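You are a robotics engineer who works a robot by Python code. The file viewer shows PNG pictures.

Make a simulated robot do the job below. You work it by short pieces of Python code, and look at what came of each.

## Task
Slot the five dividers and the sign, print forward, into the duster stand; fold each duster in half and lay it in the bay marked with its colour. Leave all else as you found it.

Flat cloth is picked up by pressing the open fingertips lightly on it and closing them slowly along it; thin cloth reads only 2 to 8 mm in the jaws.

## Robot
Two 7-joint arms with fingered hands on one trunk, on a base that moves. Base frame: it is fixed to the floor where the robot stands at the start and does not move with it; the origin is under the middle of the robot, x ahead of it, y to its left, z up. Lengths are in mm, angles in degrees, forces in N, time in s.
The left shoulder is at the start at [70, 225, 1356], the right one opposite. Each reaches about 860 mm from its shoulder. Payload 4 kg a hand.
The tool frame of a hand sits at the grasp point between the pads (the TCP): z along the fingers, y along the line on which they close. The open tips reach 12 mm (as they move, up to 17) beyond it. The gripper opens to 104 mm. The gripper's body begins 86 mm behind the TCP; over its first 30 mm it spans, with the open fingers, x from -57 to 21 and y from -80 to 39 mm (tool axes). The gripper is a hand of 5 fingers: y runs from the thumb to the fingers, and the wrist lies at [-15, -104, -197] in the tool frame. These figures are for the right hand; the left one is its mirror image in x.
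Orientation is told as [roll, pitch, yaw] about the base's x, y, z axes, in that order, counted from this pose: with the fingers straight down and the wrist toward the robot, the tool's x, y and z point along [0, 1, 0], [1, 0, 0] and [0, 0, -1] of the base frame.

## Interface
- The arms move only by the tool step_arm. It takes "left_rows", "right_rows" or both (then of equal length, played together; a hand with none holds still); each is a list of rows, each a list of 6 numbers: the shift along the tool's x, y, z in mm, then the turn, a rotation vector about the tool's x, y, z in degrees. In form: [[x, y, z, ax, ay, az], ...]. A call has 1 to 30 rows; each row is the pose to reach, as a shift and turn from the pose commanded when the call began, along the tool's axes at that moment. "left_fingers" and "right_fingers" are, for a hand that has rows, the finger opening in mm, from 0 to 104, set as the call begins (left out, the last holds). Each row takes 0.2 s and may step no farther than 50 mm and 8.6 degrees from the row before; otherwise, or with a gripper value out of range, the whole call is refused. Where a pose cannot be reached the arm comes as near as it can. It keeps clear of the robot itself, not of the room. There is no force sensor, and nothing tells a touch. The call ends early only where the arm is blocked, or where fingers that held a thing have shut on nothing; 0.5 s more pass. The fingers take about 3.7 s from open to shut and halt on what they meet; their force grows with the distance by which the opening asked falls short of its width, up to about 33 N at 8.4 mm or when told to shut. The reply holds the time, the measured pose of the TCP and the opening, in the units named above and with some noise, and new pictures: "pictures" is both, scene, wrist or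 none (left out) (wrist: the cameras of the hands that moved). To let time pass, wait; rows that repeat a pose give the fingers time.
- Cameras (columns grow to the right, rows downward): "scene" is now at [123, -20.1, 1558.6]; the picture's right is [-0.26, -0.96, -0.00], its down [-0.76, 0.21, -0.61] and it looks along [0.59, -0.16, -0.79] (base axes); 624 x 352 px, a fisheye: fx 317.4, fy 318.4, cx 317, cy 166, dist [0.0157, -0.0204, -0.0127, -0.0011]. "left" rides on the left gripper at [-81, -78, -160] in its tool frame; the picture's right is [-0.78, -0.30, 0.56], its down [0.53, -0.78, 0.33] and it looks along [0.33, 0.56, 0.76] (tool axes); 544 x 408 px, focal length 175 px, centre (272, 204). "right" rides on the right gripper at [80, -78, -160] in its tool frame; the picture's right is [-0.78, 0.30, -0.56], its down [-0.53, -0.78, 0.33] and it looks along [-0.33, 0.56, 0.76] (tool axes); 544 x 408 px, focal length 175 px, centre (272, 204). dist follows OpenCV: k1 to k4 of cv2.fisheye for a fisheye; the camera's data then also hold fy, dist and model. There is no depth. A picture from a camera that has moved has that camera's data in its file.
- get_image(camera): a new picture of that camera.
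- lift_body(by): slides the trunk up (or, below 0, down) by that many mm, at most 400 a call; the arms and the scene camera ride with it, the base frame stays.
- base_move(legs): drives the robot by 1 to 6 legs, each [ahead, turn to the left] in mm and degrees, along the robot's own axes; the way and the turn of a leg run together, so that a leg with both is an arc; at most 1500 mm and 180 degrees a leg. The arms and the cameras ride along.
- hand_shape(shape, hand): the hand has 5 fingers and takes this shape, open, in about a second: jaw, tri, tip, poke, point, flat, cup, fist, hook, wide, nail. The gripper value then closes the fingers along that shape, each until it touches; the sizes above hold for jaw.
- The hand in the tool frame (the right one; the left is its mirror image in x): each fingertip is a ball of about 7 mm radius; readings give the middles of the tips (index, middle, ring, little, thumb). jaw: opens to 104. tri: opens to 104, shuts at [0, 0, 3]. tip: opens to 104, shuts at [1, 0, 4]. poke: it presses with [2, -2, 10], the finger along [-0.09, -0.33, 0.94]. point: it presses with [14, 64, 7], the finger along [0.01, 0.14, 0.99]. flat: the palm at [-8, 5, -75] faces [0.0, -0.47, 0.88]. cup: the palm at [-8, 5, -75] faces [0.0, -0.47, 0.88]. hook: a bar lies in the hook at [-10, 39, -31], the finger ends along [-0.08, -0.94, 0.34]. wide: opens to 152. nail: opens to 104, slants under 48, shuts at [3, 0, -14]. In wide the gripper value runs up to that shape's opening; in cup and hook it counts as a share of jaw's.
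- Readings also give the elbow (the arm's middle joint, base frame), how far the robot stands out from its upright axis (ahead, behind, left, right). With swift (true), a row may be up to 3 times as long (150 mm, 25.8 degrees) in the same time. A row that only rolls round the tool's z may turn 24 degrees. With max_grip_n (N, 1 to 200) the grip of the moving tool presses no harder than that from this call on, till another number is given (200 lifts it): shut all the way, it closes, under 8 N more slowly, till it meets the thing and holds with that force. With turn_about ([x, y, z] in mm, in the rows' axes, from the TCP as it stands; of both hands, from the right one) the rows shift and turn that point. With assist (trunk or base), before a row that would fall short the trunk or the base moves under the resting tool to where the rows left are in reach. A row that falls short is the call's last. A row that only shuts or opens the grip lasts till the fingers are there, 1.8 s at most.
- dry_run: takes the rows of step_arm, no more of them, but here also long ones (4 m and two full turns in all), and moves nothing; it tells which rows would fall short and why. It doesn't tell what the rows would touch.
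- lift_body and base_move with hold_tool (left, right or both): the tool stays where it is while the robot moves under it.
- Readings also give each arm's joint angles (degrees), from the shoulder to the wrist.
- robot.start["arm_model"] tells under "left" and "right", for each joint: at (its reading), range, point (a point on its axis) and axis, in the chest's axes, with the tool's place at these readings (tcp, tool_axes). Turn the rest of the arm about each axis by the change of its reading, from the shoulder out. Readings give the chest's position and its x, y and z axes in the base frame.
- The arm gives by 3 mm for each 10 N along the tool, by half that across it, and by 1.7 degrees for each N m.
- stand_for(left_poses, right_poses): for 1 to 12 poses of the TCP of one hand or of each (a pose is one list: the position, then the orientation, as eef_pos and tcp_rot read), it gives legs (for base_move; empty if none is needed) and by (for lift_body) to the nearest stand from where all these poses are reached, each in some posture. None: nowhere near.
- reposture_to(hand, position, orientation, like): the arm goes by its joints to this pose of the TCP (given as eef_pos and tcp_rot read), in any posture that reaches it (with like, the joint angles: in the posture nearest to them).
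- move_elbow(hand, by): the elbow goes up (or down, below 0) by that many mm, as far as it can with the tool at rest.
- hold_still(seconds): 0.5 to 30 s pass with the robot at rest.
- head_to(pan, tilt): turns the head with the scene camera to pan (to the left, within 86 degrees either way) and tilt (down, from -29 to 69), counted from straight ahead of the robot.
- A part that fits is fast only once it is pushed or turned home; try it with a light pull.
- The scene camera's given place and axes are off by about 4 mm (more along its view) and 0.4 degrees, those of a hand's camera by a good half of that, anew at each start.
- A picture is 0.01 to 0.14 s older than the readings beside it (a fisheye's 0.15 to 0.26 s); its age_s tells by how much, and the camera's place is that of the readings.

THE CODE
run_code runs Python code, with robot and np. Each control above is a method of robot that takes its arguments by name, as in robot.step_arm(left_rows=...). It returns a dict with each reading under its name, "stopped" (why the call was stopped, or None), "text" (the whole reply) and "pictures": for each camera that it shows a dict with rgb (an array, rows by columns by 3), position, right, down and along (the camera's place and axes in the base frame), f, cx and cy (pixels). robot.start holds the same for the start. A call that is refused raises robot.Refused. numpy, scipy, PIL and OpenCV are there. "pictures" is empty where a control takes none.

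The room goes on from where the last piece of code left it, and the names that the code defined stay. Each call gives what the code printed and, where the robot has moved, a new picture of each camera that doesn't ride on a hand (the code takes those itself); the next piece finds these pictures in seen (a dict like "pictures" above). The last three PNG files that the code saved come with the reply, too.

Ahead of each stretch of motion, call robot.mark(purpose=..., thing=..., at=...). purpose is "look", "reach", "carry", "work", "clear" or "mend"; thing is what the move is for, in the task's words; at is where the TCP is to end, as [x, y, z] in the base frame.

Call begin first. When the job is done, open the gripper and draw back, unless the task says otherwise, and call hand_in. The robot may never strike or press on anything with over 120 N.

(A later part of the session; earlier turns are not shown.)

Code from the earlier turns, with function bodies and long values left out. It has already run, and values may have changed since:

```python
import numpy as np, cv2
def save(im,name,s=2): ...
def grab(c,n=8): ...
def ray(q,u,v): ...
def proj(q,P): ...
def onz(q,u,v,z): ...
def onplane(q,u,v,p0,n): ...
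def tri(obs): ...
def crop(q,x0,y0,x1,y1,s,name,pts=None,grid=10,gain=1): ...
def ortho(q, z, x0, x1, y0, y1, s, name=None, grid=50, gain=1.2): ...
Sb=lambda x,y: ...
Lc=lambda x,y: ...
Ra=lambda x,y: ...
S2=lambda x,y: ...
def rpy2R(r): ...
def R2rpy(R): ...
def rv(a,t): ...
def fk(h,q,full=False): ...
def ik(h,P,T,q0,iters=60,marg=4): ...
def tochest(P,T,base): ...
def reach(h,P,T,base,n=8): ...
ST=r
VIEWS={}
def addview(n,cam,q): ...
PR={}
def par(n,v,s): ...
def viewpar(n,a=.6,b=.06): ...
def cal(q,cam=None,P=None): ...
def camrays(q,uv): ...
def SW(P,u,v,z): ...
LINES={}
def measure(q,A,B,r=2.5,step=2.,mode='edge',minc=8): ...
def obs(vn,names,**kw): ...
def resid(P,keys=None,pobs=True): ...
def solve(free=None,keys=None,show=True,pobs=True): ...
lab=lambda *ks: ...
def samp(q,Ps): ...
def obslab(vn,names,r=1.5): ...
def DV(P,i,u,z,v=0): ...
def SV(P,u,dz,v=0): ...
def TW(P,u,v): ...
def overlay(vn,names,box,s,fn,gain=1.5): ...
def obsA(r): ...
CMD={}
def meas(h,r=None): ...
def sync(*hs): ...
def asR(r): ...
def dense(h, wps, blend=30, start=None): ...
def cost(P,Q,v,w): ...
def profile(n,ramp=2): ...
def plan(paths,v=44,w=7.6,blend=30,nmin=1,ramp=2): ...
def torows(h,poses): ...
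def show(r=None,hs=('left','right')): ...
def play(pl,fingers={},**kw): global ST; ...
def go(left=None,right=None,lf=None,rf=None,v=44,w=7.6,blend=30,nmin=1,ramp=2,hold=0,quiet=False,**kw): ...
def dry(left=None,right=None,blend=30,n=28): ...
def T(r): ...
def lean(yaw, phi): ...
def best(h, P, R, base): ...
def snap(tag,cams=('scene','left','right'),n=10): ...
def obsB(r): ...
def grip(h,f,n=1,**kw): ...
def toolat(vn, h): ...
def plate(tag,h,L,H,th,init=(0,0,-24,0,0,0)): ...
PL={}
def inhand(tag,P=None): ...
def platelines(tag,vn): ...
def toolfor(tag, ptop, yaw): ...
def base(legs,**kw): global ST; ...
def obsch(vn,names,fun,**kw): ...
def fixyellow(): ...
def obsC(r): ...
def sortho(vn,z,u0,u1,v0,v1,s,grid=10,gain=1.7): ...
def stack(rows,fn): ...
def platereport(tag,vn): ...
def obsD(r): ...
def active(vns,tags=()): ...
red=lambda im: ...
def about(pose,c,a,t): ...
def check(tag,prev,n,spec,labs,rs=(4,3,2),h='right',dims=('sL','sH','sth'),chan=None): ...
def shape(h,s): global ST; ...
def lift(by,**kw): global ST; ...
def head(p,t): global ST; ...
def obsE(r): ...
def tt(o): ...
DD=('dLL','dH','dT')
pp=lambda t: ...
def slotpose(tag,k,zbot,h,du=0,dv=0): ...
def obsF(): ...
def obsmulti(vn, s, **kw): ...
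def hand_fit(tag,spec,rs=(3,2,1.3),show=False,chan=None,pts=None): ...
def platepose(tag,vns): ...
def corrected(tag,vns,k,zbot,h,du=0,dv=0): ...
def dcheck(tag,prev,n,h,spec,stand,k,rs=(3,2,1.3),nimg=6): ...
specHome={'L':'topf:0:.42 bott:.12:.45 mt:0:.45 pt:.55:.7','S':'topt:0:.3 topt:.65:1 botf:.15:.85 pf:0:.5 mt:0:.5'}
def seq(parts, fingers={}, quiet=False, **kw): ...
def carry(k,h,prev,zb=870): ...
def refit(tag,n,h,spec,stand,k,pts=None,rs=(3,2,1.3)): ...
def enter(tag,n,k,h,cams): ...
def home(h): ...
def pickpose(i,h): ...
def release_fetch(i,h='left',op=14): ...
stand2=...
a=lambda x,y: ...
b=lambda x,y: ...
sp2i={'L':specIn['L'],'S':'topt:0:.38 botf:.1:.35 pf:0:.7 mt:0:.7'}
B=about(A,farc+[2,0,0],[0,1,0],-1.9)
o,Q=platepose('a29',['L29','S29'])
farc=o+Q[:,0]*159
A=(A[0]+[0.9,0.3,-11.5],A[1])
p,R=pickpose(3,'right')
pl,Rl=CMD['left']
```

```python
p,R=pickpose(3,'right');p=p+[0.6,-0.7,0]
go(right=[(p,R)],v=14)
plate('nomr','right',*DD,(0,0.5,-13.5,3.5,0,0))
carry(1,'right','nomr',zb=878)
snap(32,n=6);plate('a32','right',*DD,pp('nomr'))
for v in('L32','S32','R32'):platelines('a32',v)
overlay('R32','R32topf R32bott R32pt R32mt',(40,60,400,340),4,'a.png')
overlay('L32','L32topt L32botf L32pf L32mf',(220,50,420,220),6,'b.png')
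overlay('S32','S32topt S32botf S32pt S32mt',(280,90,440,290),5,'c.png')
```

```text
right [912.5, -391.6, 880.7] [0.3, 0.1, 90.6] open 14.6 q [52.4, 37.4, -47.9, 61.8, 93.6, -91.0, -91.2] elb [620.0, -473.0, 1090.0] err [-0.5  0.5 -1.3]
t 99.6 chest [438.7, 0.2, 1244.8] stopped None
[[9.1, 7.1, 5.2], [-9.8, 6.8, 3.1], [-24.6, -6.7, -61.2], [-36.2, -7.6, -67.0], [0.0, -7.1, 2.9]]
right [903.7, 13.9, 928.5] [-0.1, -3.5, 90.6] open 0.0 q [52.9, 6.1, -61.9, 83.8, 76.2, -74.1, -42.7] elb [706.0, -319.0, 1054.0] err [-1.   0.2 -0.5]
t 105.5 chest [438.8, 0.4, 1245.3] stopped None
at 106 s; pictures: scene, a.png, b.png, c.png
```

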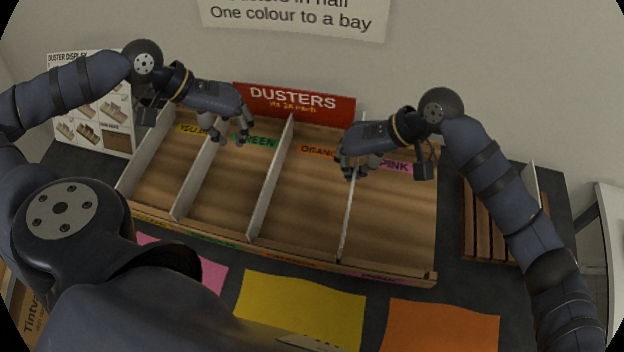

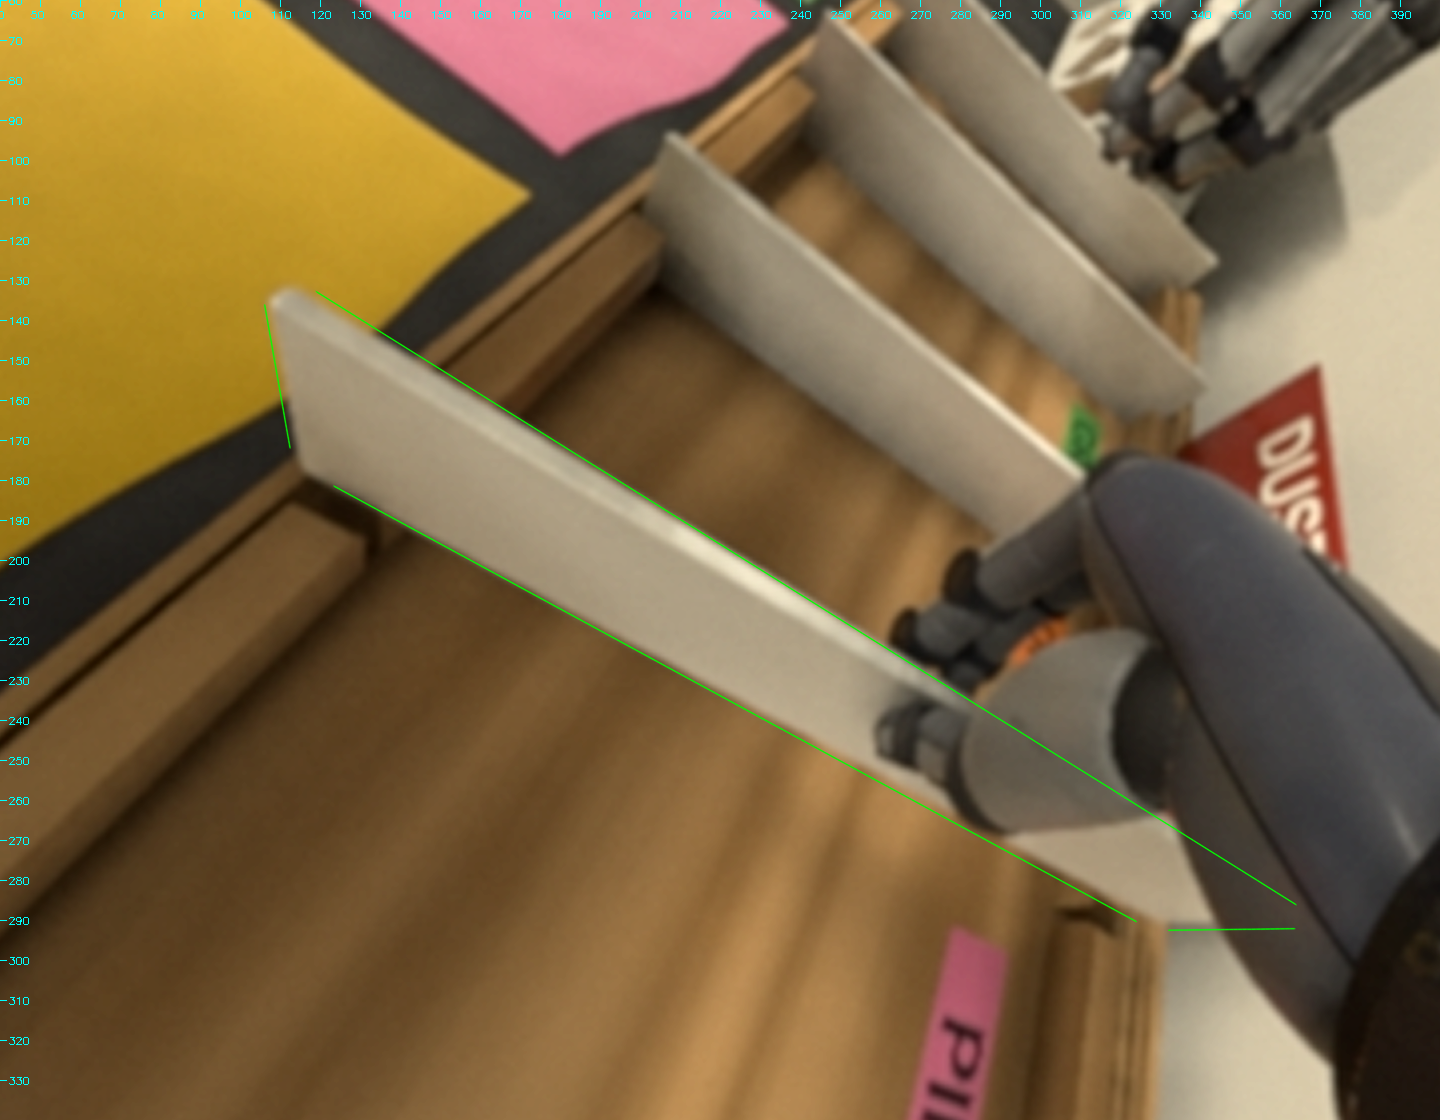

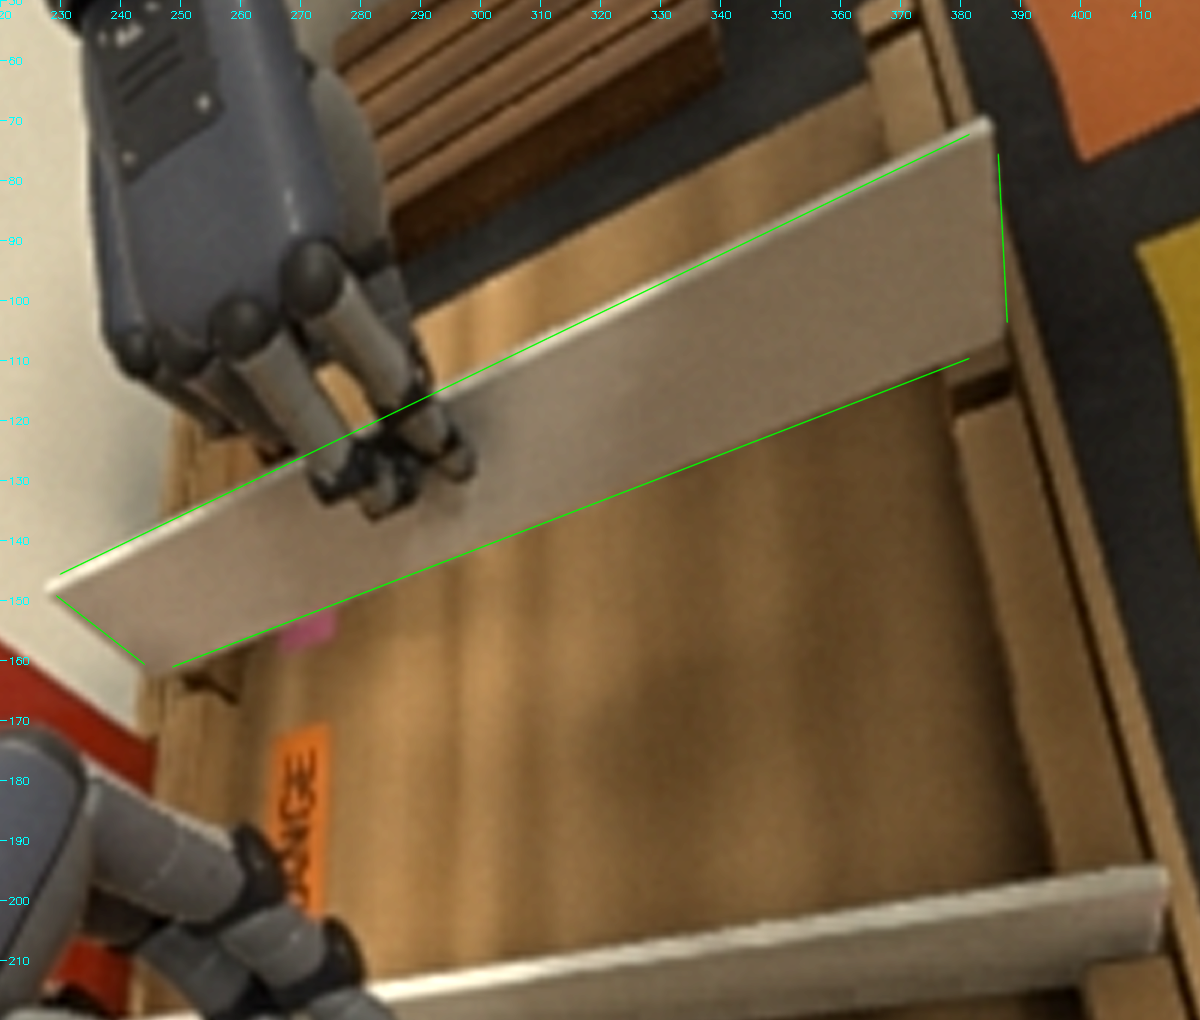

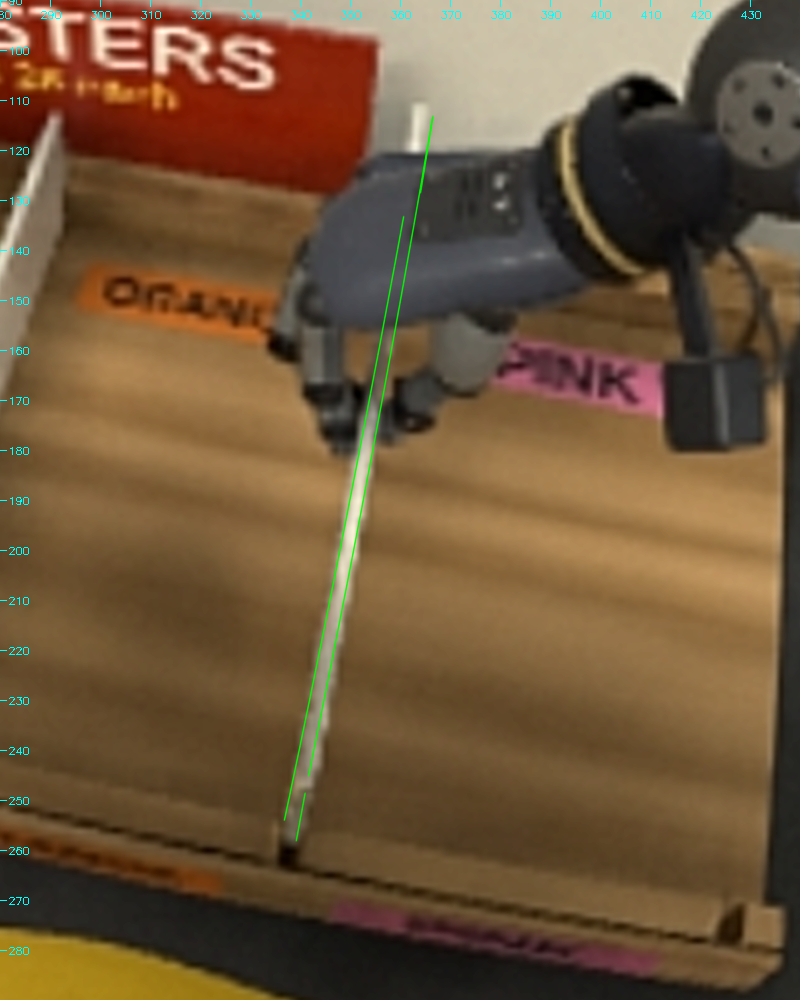

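```python
stand1={'R':('fo0:.2:.9 fi0:.3:.9 sf1r fo1:.5:.9','fc0:.2:.9 fc1:.5:.9','lab0l lab0n:.7:1 lab0f:.7:1'),'L':('fo1:0:.8 fi1:0:.8 sf1l sf0l sideR:0:.3','fc1:0:.8','lab1r lab1n:0:.4 lab1f:0:.4'),'S':('sideR sf0r sf0l','fc0 fc1 fc2:.1:.8','lab1l lab0n:.1:.5')}
sp1={'R':'topf:.58:1 bott:.55:1 bott:0:.25 pt mt:.65:1','L':'topt:.58:1 topt:0:.25 botf pf mf','S':'topt:.6:1 topf:.6:1'}
refit('a32',32,'right',sp1,stand1,1)
overlay('R32','R32topf R32bott R32pt R32mt',(80,110,380,310),4,'a.png')
overlay('L32','L32topt L32botf L32pf L32mf',(220,50,420,220),5,'b.png')
```

```text
in hand [-2.22, 0.53, -14.3, 1.96, 0.17, -0.74]
bad [('fi1', 0.58, 0.25), ('lab1f', -1.13, 0.04), ('sf0l', 1.04, 0.21), ('L32pf', -1.08, 0.1)] n [('R32topf', 40), ('R32bott', 58), ('R32pt', 17), ('R32mt', 4), ('L32topt', 45), ('L32botf', 40), ('L32pf', 4), ('L32mf', 9), ('S32topt', 31), ('S32topf', 31)]
R32 far [159.2, 3.4, 879.4] near [-159.6, -1.5, 879.8] top [-0.1, -0.7, 943.2]
L32 far [160.6, 4.1, 879.2] near [-158.1, -0.6, 879.4] top [1.3, 0.1, 942.8]
S32 far [160.6, 4.1, 879.2] near [-158.1, -0.6, 879.4] top [1.3, 0.1, 942.8]
at 106 s; pictures: a.png, b.png
```

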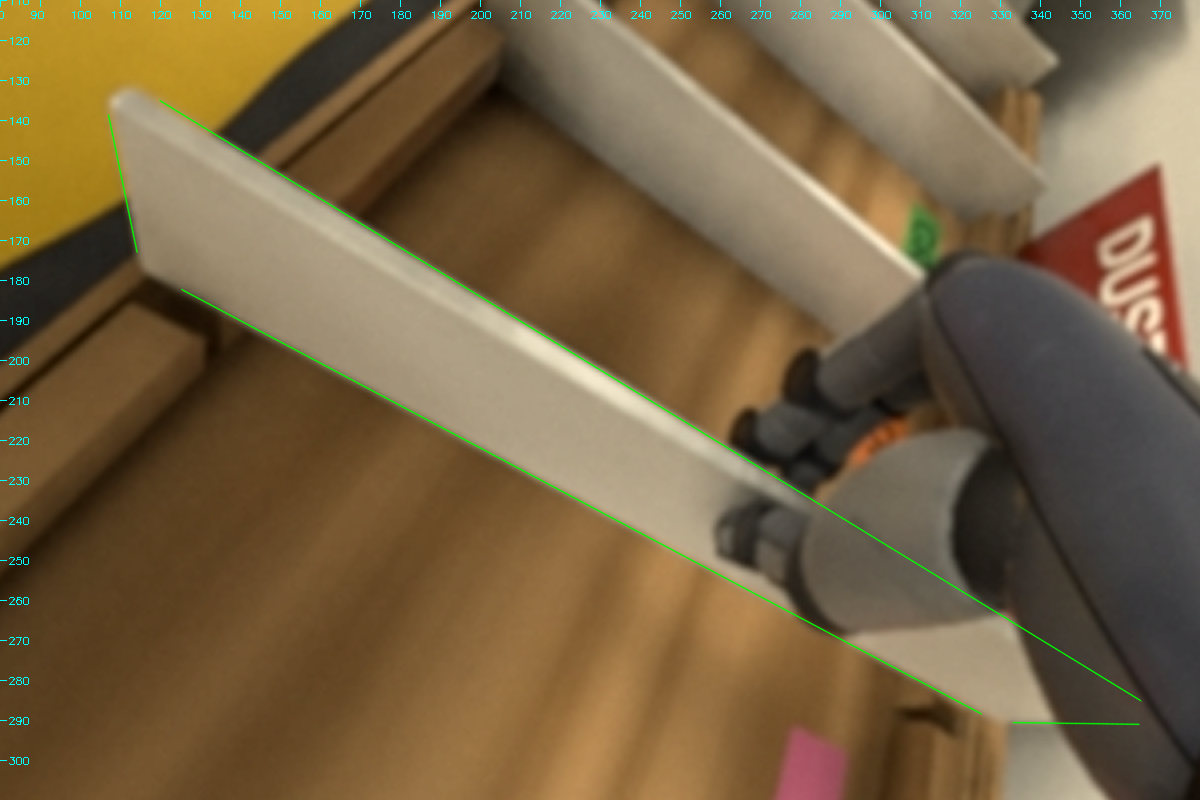

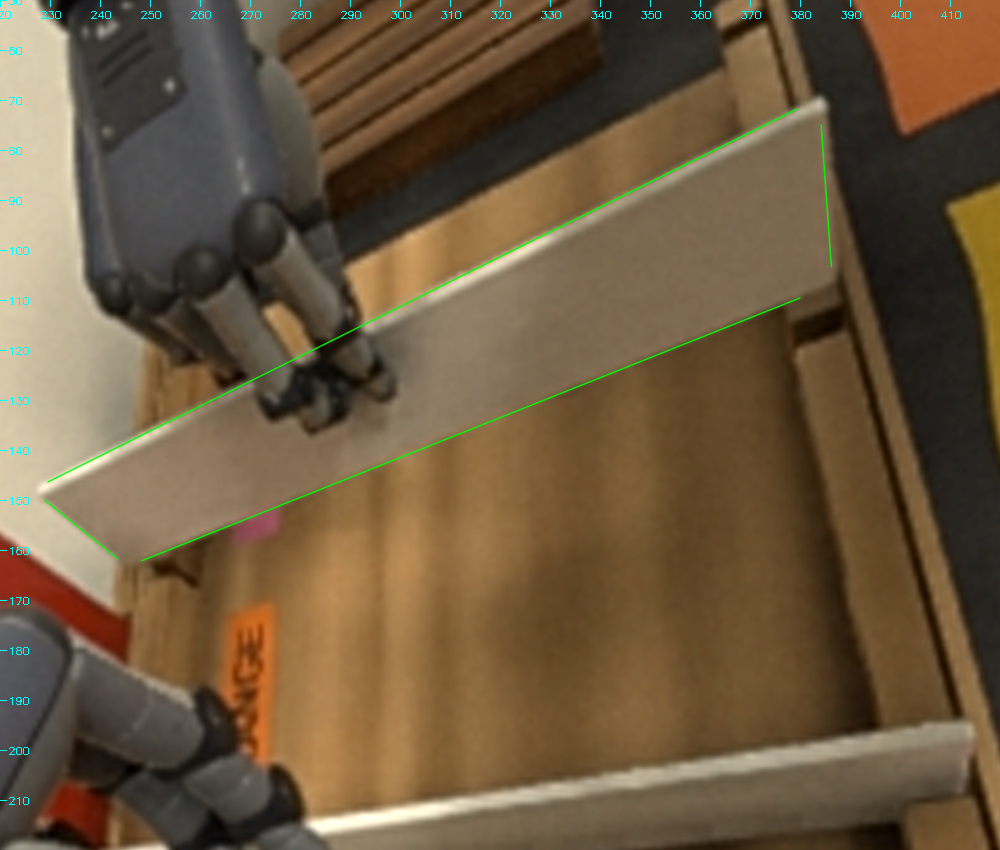

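```python
def platelines(tag,vn):
    d=PL[tag];ov=d['h'][0].upper()+vn[1:];p,R=toolat(ov,d['h']);q=VIEWS[ov];A=np.array([q['right'],q['down'],q['along']]).T
    def W(P,x,y,z):
        t,Q=inhand(tag,P);g=lambda k:P[d[k]]
        X=p+R@(t+Q@np.array([x*g('L'),y*g('th'),z*g('H')]))
        tt=np.array([P[f'{ov}_t{i}'] for i in range(3)]);rr=np.radians([P[f'{ov}_r{i}'] for i in range(3)])
        return X+A@tt+np.cross(A@rr,X-q['position'])
    for s,y in(('t',-1),('f',1)):
        LINES[f'{vn}top{s}']=lambda P,y=y:(W(P,-.97,y,0),W(P,.97,y,0))
        LINES[f'{vn}bot{s}']=lambda P,y=y:(W(P,-.94,y,1),W(P,.94,y,1))
        LINES[f'{vn}p{s}']=lambda P,y=y:(W(P,1,y,.06),W(P,1,y,.88))
        LINES[f'{vn}m{s}']=lambda P,y=y:(W(P,-1,y,.06),W(P,-1,y,.88))
    return W
refit('a32',32,'right',sp1,stand1,1,rs=(2,1.3))
enter('a32',32,1,'right','R')
sp1i={'R':'topf:.58:1 bott:.55:.88 bott:.1:.25 pt:0:.7 mt:.6:.8','L':'topt:.58:1 topt:0:.25 botf:.1:.9 pf:0:.5 mf:0:.7','S':'topt:.6:1 topf:.6:1'}
dcheck('a33','a32',33,'right',sp1i,stand1,1)
overlay('R33','R33topf R33bott R33pt R33mt',(80,110,380,310),4,'a.png')
overlay('L33','L33topt L33botf L33pf L33mf',(220,50,420,220),5,'b.png')
```

```text
in hand [-2.03, 0.93, -13.85, 2.27, 0.01, -0.75]
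bad [('fi1', 0.53, 0.28), ('lab1n', -0.57, 0.36), ('lab1f', -1.28, 0.07), ('sf0l', 1.13, 0.21)] n [('R32topf', 40), ('R32bott', 58), ('R32pt', 17), ('R32mt', 4), ('L32topt', 45), ('L32botf', 39), ('L32pf', 12), ('L32mf', 9), ('S32topt', 31), ('S32topf', 30)]
R32 far [159.1, 3.6, 879.5] near [-159.6, -1.4, 878.9] top [-0.4, -0.2, 942.8]
L32 far [159.1, 3.6, 879.5] near [-159.6, -1.4, 878.9] top [-0.4, -0.2, 942.8]
S32 far [159.1, 3.6, 879.5] near [-159.6, -1.4, 878.9] top [-0.4, -0.2, 942.8]
right [904.0, 15.3, 909.6] [-0.1, -2.8, 89.6] open 0.0 q [51.6, 5.6, -62.9, 82.0, 74.5, -72.4, -43.0] elb [703.0, -315.0, 1048.0] err [-1.   1.7  8.8]
t 107.6 chest [437.0, 0.1, 1245.5] stopped None
in hand [-2.05, 1.35, -15.33, 4.47, -0.03, -2.7]
bad [('lab1f', -0.51, 0.26), ('sf0l', 0.67, 0.22), ('lab1l', -0.7, 0.09)]
R33 far [159.8, 5.2, 862.2] near [-158.9, -4.4, 861.8] top [0.3, 2.3, 925.5]
L33 far [159.8, 5.2, 862.2] near [-158.9, -4.4, 861.8] top [0.3, 2.3, 925.5]
S33 far [159.8, 5.2, 862.2] near [-158.9, -4.4, 861.8] top [0.3, 2.3, 925.5]
at 108 s; pictures: scene, a.png, b.png
```

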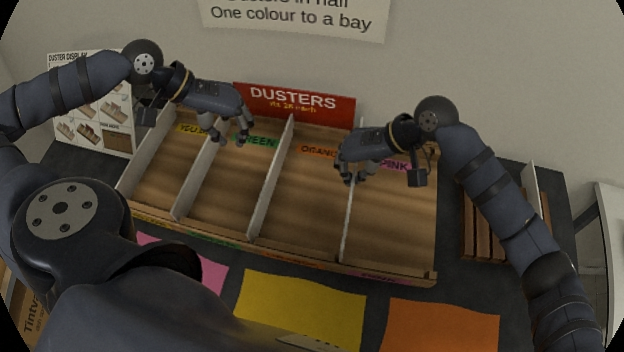

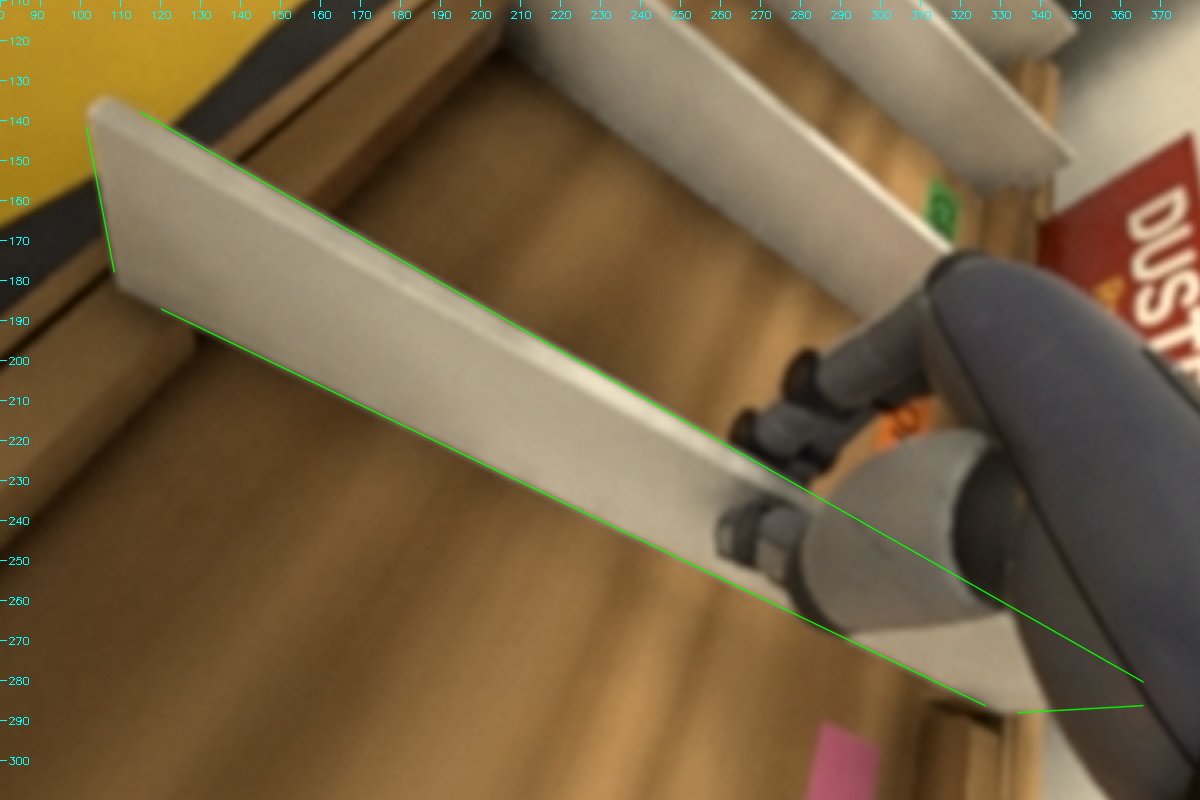

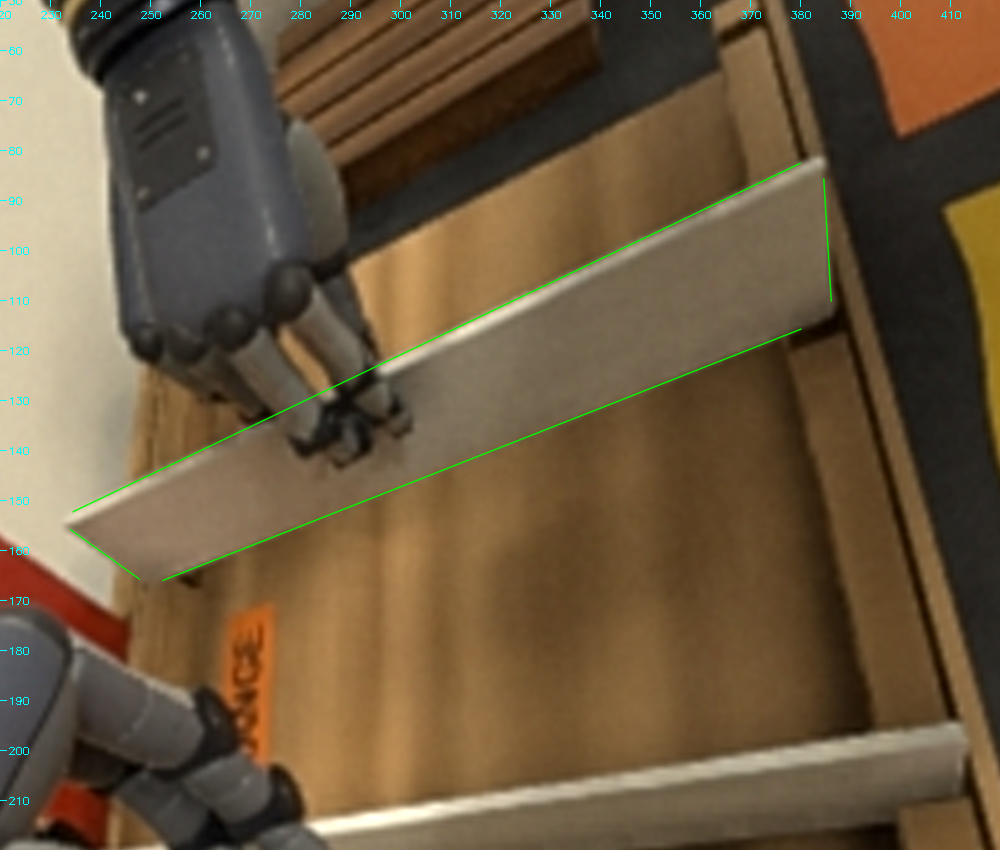

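```python
robot.mark(purpose='mend',thing='divider',at=[905,13.6,915])
p,R=CMD['right']
go(right=[(p+[0,0,12],R),(p+[0,0,14],rv([0,0,1],-1.0)@R)],v=6,w=1,blend=1)
print(ST['right_fingertips'])
dcheck('a34','a33',34,'right',sp1,stand1,1,rs=(5,3,2,1.3))
overlay('R34','R34topf R34bott R34pt R34mt',(80,110,380,310),4,'a.png')
```

```text
right [904.1, 13.5, 913.9] [0.2, -2.3, 88.7] open 0.0 q [51.9, 6.0, -62.8, 83.2, 74.1, -73.0, -41.2] elb [704.0, -317.0, 1049.0] err [-0.9 -0.1 -0.9]
t 108.8 chest [438.7, 0.4, 1245.2] stopped None
[[8.6, 6.1, 4.8], [-7.9, 6.9, 4.0], [-24.7, -3.6, -66.1], [-37.4, -4.8, -70.3], [0.0, -7.1, 2.9]]
in hand [-2.19, 1.18, -13.98, 3.41, 0.9, -3.4]
bad [('fi1', 0.58, 0.2), ('lab1f', -0.93, 0.31), ('L34pf', -0.44, 0.35)]
R34 far [158.4, 3.2, 861.7] near [-160.2, -6.0, 868.0] top [0.3, -0.2, 928.4]
L34 far [158.4, 3.2, 861.7] near [-160.2, -6.0, 868.0] top [0.3, -0.2, 928.4]
S34 far [158.4, 3.2, 861.7] near [-160.2, -6.0, 868.0] top [0.3, -0.2, 928.4]
at 109 s; pictures: scene, a.png
```

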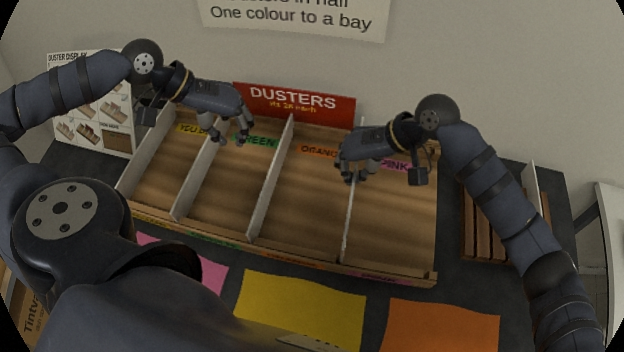

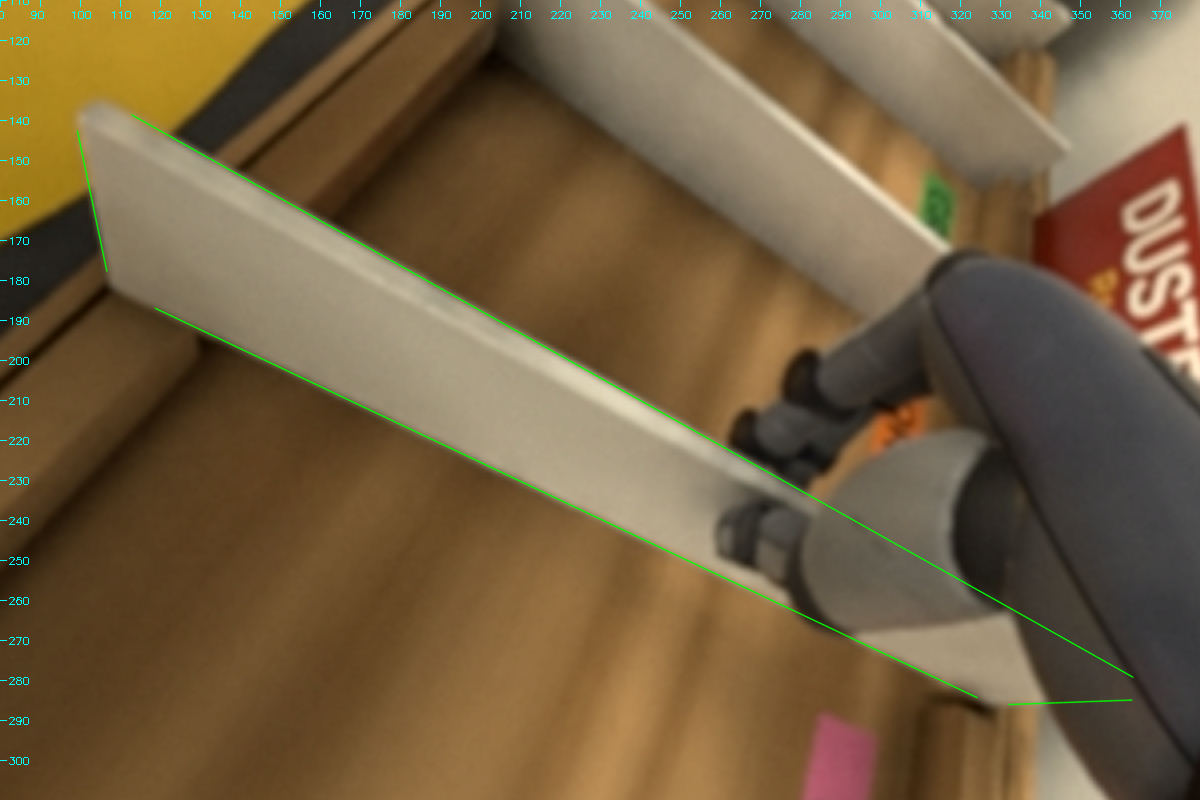

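```python
A=corrected('a34',['R34'],1,865.5,'right');go(right=[A],v=5,w=1,nmin=2)
dcheck('a35','a34',35,'right',sp1,stand1,1,rs=(5,3,2,1.3));print(ST['right_fingertips'])
```

```text
right [904.4, 14.0, 914.9] [-0.6, -3.3, 87.1] open 0.0 q [51.1, 6.8, -62.5, 84.9, 72.8, -71.5, -39.6] elb [699.0, -321.0, 1046.0] err [-0.6 -0.  -0.6]
t 110.0 chest [438.8, 0.4, 1245.3] stopped None
in hand [-2.08, 1.03, -13.94, 3.34, 1.33, -3.51]
bad [('fi1', 0.49, 0.27), ('lab1r', 0.47, 0.37), ('lab1f', -1.1, 0.04), ('sf0l', 0.67, 0.28)]
R35 far [159.0, 0.4, 864.1] near [-159.8, -0.6, 867.5] top [0.3, 0.0, 929.3]
L35 far [159.0, 0.4, 864.1] near [-159.8, -0.6, 867.5] top [0.3, 0.0, 929.3]
S35 far [159.0, 0.4, 864.1] near [-159.8, -0.6, 867.5] top [0.3, 0.0, 929.3]
[[10.4, 7.2, 4.9], [-7.9, 6.9, 4.0], [-24.7, -3.6, -66.1], [-37.4, -4.8, -70.3], [0.0, -7.1, 2.9]]
at 110 s; pictures: scene
```

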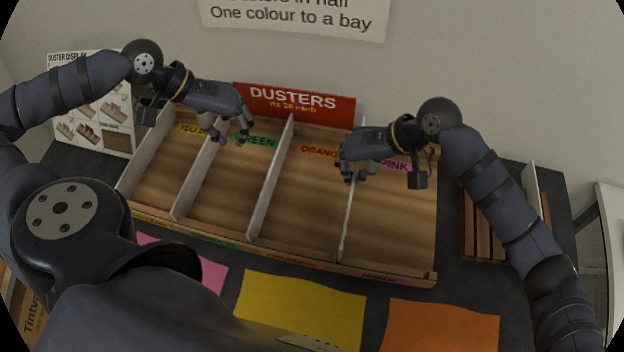

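```python
robot.mark(purpose='work',thing='divider',at=[904.5,14,883])
A=corrected('a35',['R35'],1,852,'right');go(right=[A],v=6,w=1,ramp=1)
dcheck('a36','a35',36,'right',sp1i,stand1,1,rs=(4,3,2,1.3))
```

```text
right [903.8, 13.8, 900.9] [-1.5, -3.5, 86.7] open 0.0 q [49.6, 7.3, -63.0, 85.0, 71.3, -69.6, -40.4] elb [693.0, -322.0, 1039.0] err [-1.1 -0.3 -0.8]
t 111.3 chest [438.8, 0.3, 1245.3] stopped None
in hand [-2.12, 1.09, -14.33, 3.43, 1.23, -3.63]
bad [('fi1', 0.58, 0.25), ('lab1r', 0.55, 0.26), ('lab1n', -0.47, 0.29), ('lab1f', -1.05, 0.06), ('sf0l', 0.6, 0.24)]
R36 far [159.2, -0.7, 853.2] near [-159.6, 0.6, 851.1] top [-0.6, -0.0, 915.7]
L36 far [159.2, -0.7, 853.2] near [-159.6, 0.6, 851.1] top [-0.6, -0.0, 915.7]
S36 far [159.2, -0.7, 853.2] near [-159.6, 0.6, 851.1] top [-0.6, -0.0, 915.7]
at 111 s; pictures: scene
```

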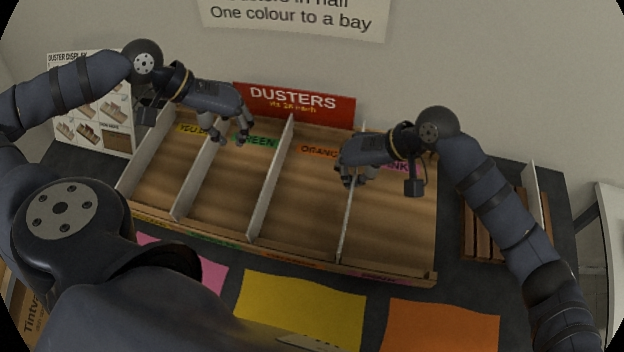

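```python
home('right')
sp1h={'R':'topf:.58:1 bott:.55:.85 pt:0:.45','L':'topt:.58:1 topt:0:.25 botf:.15:.85 pf:0:.4 mf:0:.5','S':'topt:.6:1 topf:.6:1'}
dcheck('a37','a36',37,'right',sp1h,stand1,1)
```

```text
right [904.0, 14.3, 882.2] [-1.6, -3.6, 86.7] open 0.0 q [48.2, 7.1, -63.6, 83.0, 70.9, -67.8, -42.6] elb [688.0, -320.0, 1032.0] err [-0.9  0.2  2.5]
t 112.8 chest [438.0, 0.1, 1245.4] stopped None
in hand [-2.23, 1.35, -14.61, 3.77, 1.53, -3.77]
bad [('fi1', 0.6, 0.31), ('lab1r', 0.64, 0.25), ('lab1n', -0.5, 0.37), ('lab1f', -1.17, 0.04), ('sf0l', 0.8, 0.12)]
R37 far [159.2, 0.2, 834.4] near [-159.5, 0.4, 833.3] top [-0.4, 0.5, 897.4]
L37 far [159.2, 0.2, 834.4] near [-159.5, 0.4, 833.3] top [-0.4, 0.5, 897.4]
S37 far [159.2, 0.2, 834.4] near [-159.5, 0.4, 833.3] top [-0.4, 0.5, 897.4]
at 113 s; pictures: scene
```

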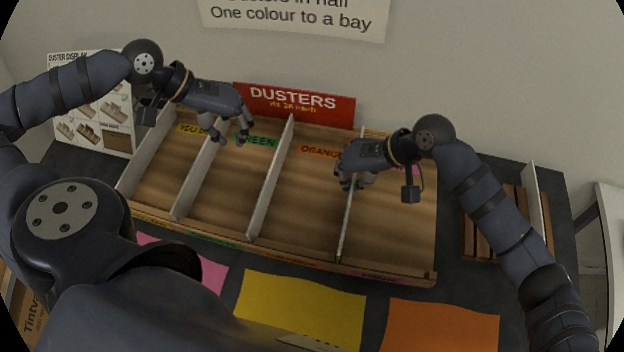

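```python
def pickpose(i,h):
    c=DV(PR,i,0,881);return c+[2.0,-0.5,0],rpy2R((0,0,PR[f'd{i}a']+90))
release_fetch(4,'right',op=20)
assert np.linalg.norm(meas('right')[0]-CMD['right'][0])<2.5
plate('nomr','right',*DD,(-0.5,0.9,-14.5,3,0.4,-1.5))
carry(0,'right','nomr',zb=876)
snap(38,n=6);plate('a38','right',*DD,pp('nomr'))
for v in('R38','L38','S38'):platelines('a38',v)
overlay('R38','R38topf R38bott R38pt R38mt',(40,60,400,340),4,'a.png')
overlay('L38','L38topt L38botf L38pf L38mf',(220,10,420,180),6,'b.png')
overlay('S38','S38topt S38botf S38pt S38mt',(370,90,530,310),5,'c.png')
```

```text
right [914.2, -432.8, 880.1] [0.1, 0.0, 90.5] open 20.9 q [55.1, 37.2, -47.8, 52.5, 93.8, -93.5, -98.7] elb [627.0, -474.0, 1102.0] err [-0.5 -0.3 -0.9]
t 118.3 chest [438.7, 0.2, 1246.4] stopped None
[[9.1, 7.3, 4.5], [-9.3, 6.9, 3.0], [-24.7, -7.4, -60.0], [-36.7, -7.0, -66.1], [-0.9, -7.6, 1.8]]
right [905.2, -162.5, 925.1] [-0.3, -2.9, 89.4] open 0.5 q [50.8, 27.0, -54.1, 88.5, 87.5, -79.4, -56.9] elb [650.0, -426.0, 1064.0] err [-0.6 -0.5 -0.9]
t 123.1 chest [438.7, 0.3, 1245.7] stopped None
at 123 s; pictures: scene, a.png, b.png, c.png
```

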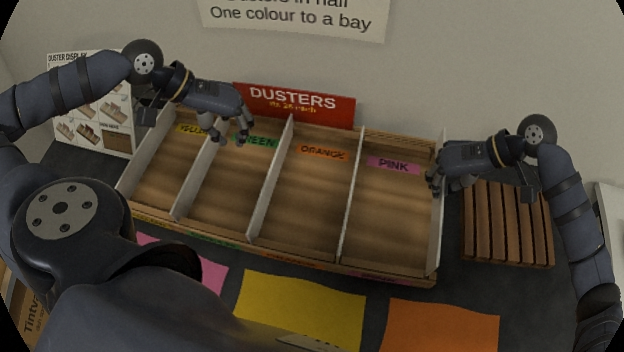

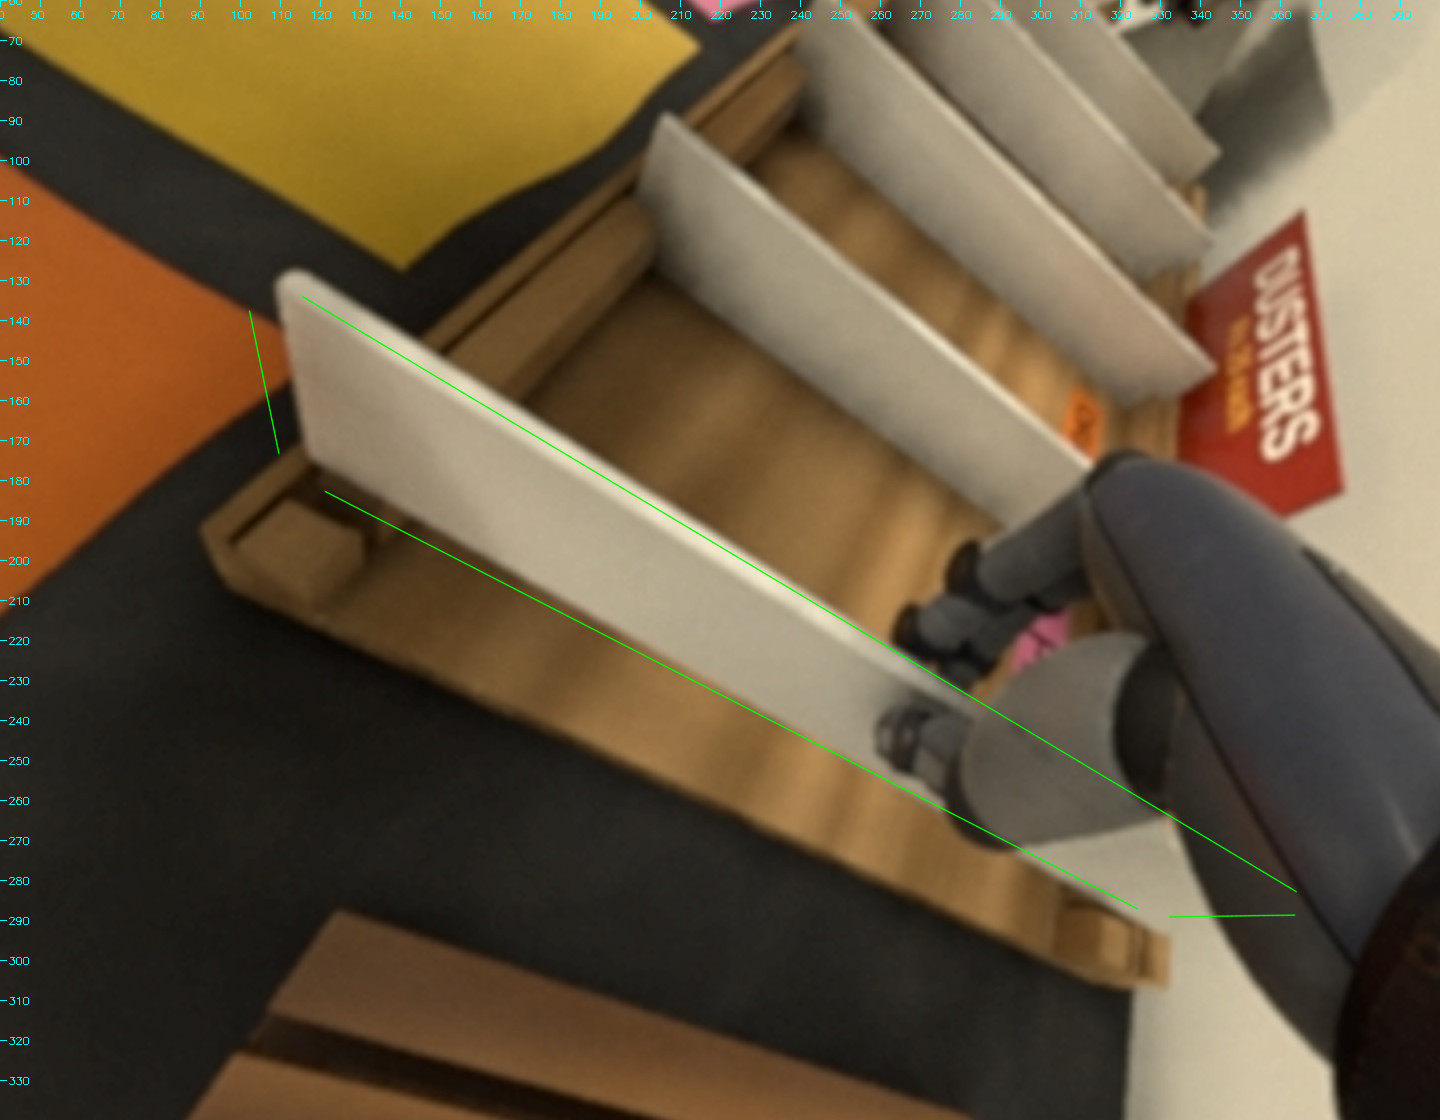

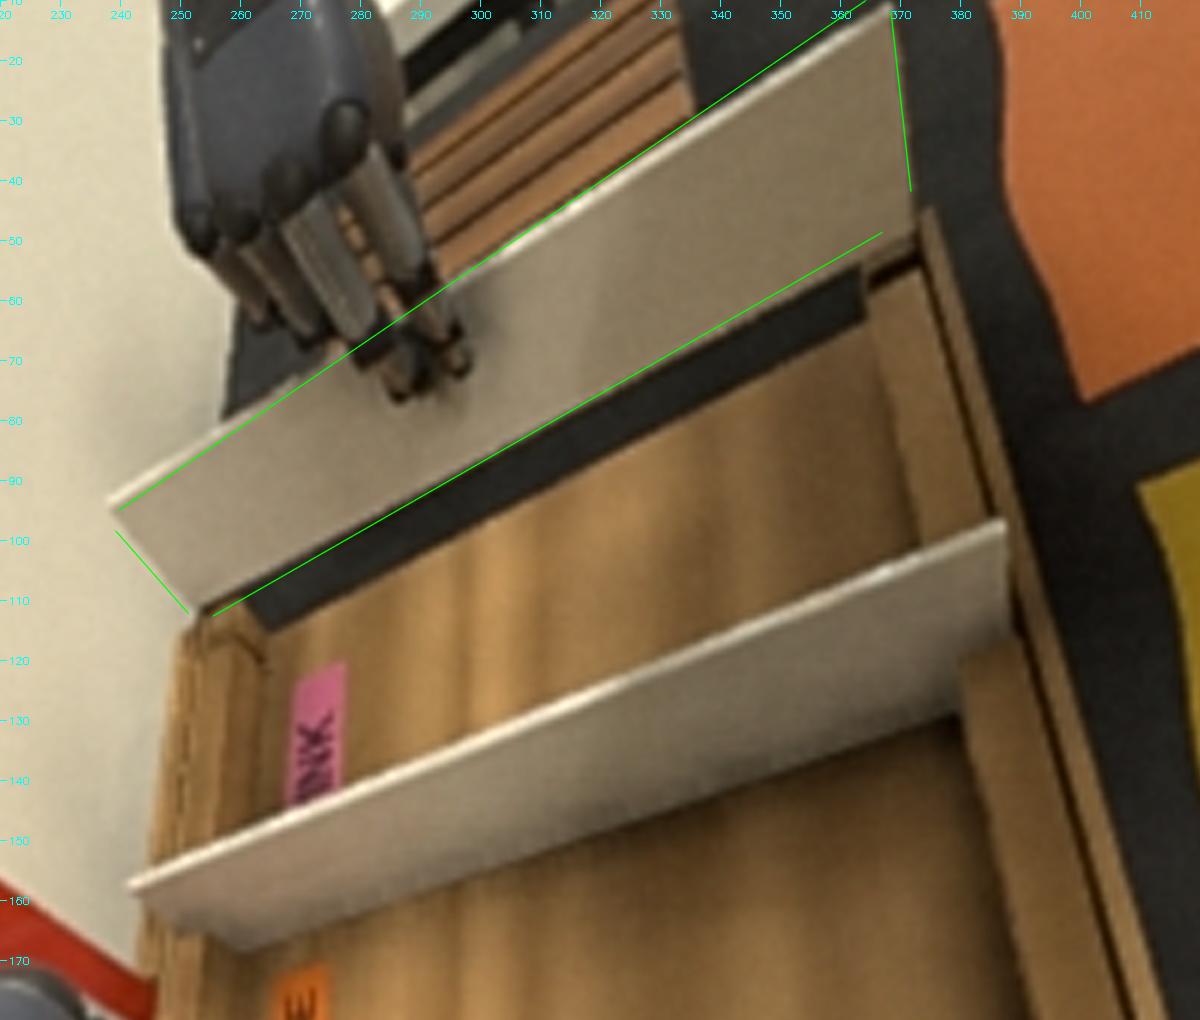

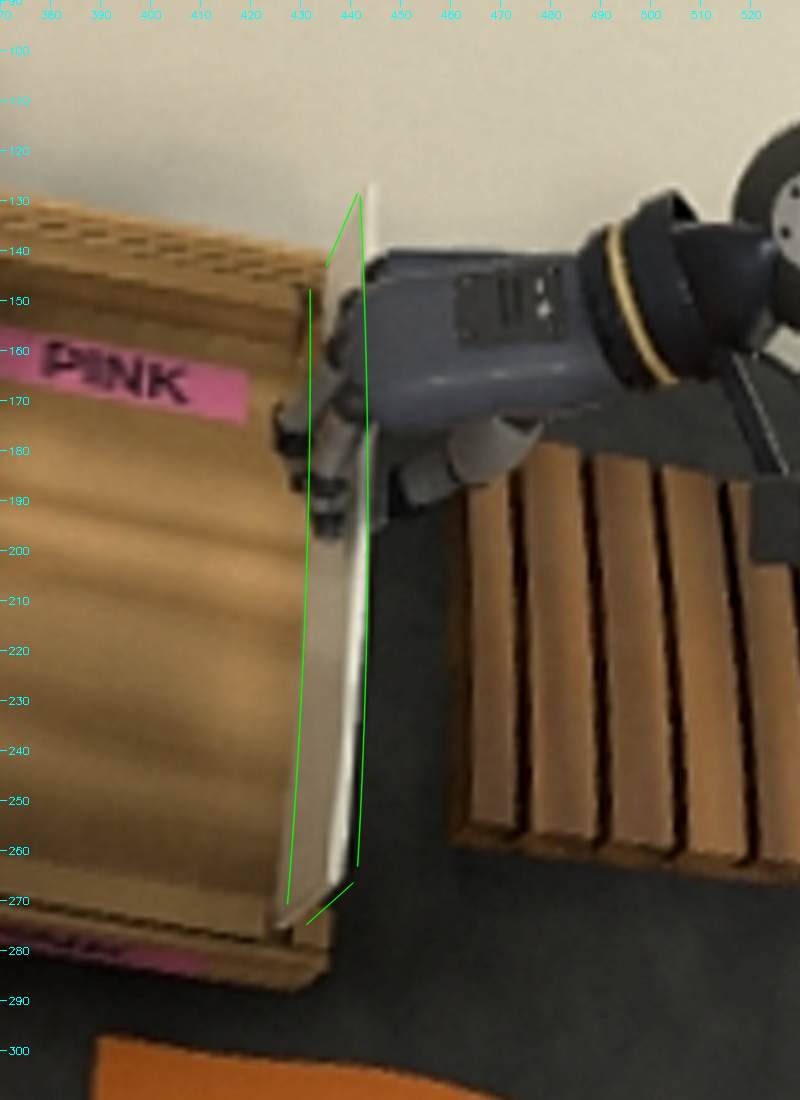

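```python
stand0={'R':('fo0:.5:.95 sf0r endfR sideR:.1:.9 fi0:.55:.95','fc0:.55:.95',''),'L':('fo1:.1:.8 fi1:.1:.8 sf0l fi0:0:.5','fc1:.1:.8 fc0:0:.5','lab1r lab1n:0:.4 lab0r'),'S':('sf0l','fc0 fc1 fc2:.1:.8',lab(0,1))}
sp0={'R':'topf:.58:1 bott:.55:1 bott:0:.25 pt','L':'topt:.58:1 topt:0:.15 botf pf mf','S':'topt:.6:1 botf:.6:1 pt'}
a=lambda x,y:(40+x/4,60+y/4)
refit('a38',38,'right',sp0,stand0,0,pts=[('R38',(1,0,0),a(288,276)),('R38',(1,-1,1),a(308,457)),('L38',(-1,0,0),(220+108/6,10+502/6)),('L38',(-1,1,1),(220+197/6,10+610/6)),('S38',(1,0,0),(370+335/5,90+882/5)),('S38',(-1,0,0),(370+372/5,90+185/5))])
overlay('R38','R38topf R38bott R38pt R38mt',(80,110,380,310),4,'a.png')
overlay('L38','L38topt L38botf L38pf L38mf',(220,0,420,140),5,'b.png')
```

```text
in hand [-0.66, 0.68, -14.54, 2.38, -0.04, 0.66]
bad [('fi1', 0.52, 0.21), ('fi0', 0.65, 0.31), ('lab1r', 0.48, 0.3), ('lab1n', -0.68, 0.27), ('lab1n', -0.54, 0.29), ('lab1f', 0.02, 0.56)] n [('R38topf', 40), ('R38bott', 59), ('R38pt', 18), ('L38topt', 45), ('L38botf', 40), ('L38pf', 15), ('L38mf', 9), ('S38topt', 30), ('S38botf', 27), ('S38pt', 6)]
R38 far [157.6, -5.4, 877.1] near [-161.0, 3.9, 875.0] top [-2.1, -1.2, 939.6]
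L38 far [157.6, -5.4, 877.1] near [-161.0, 3.9, 875.0] top [-2.1, -1.2, 939.6]
S38 far [157.6, -5.4, 877.1] near [-161.0, 3.9, 875.0] top [-2.1, -1.2, 939.6]
at 123 s; pictures: a.png, b.png
```

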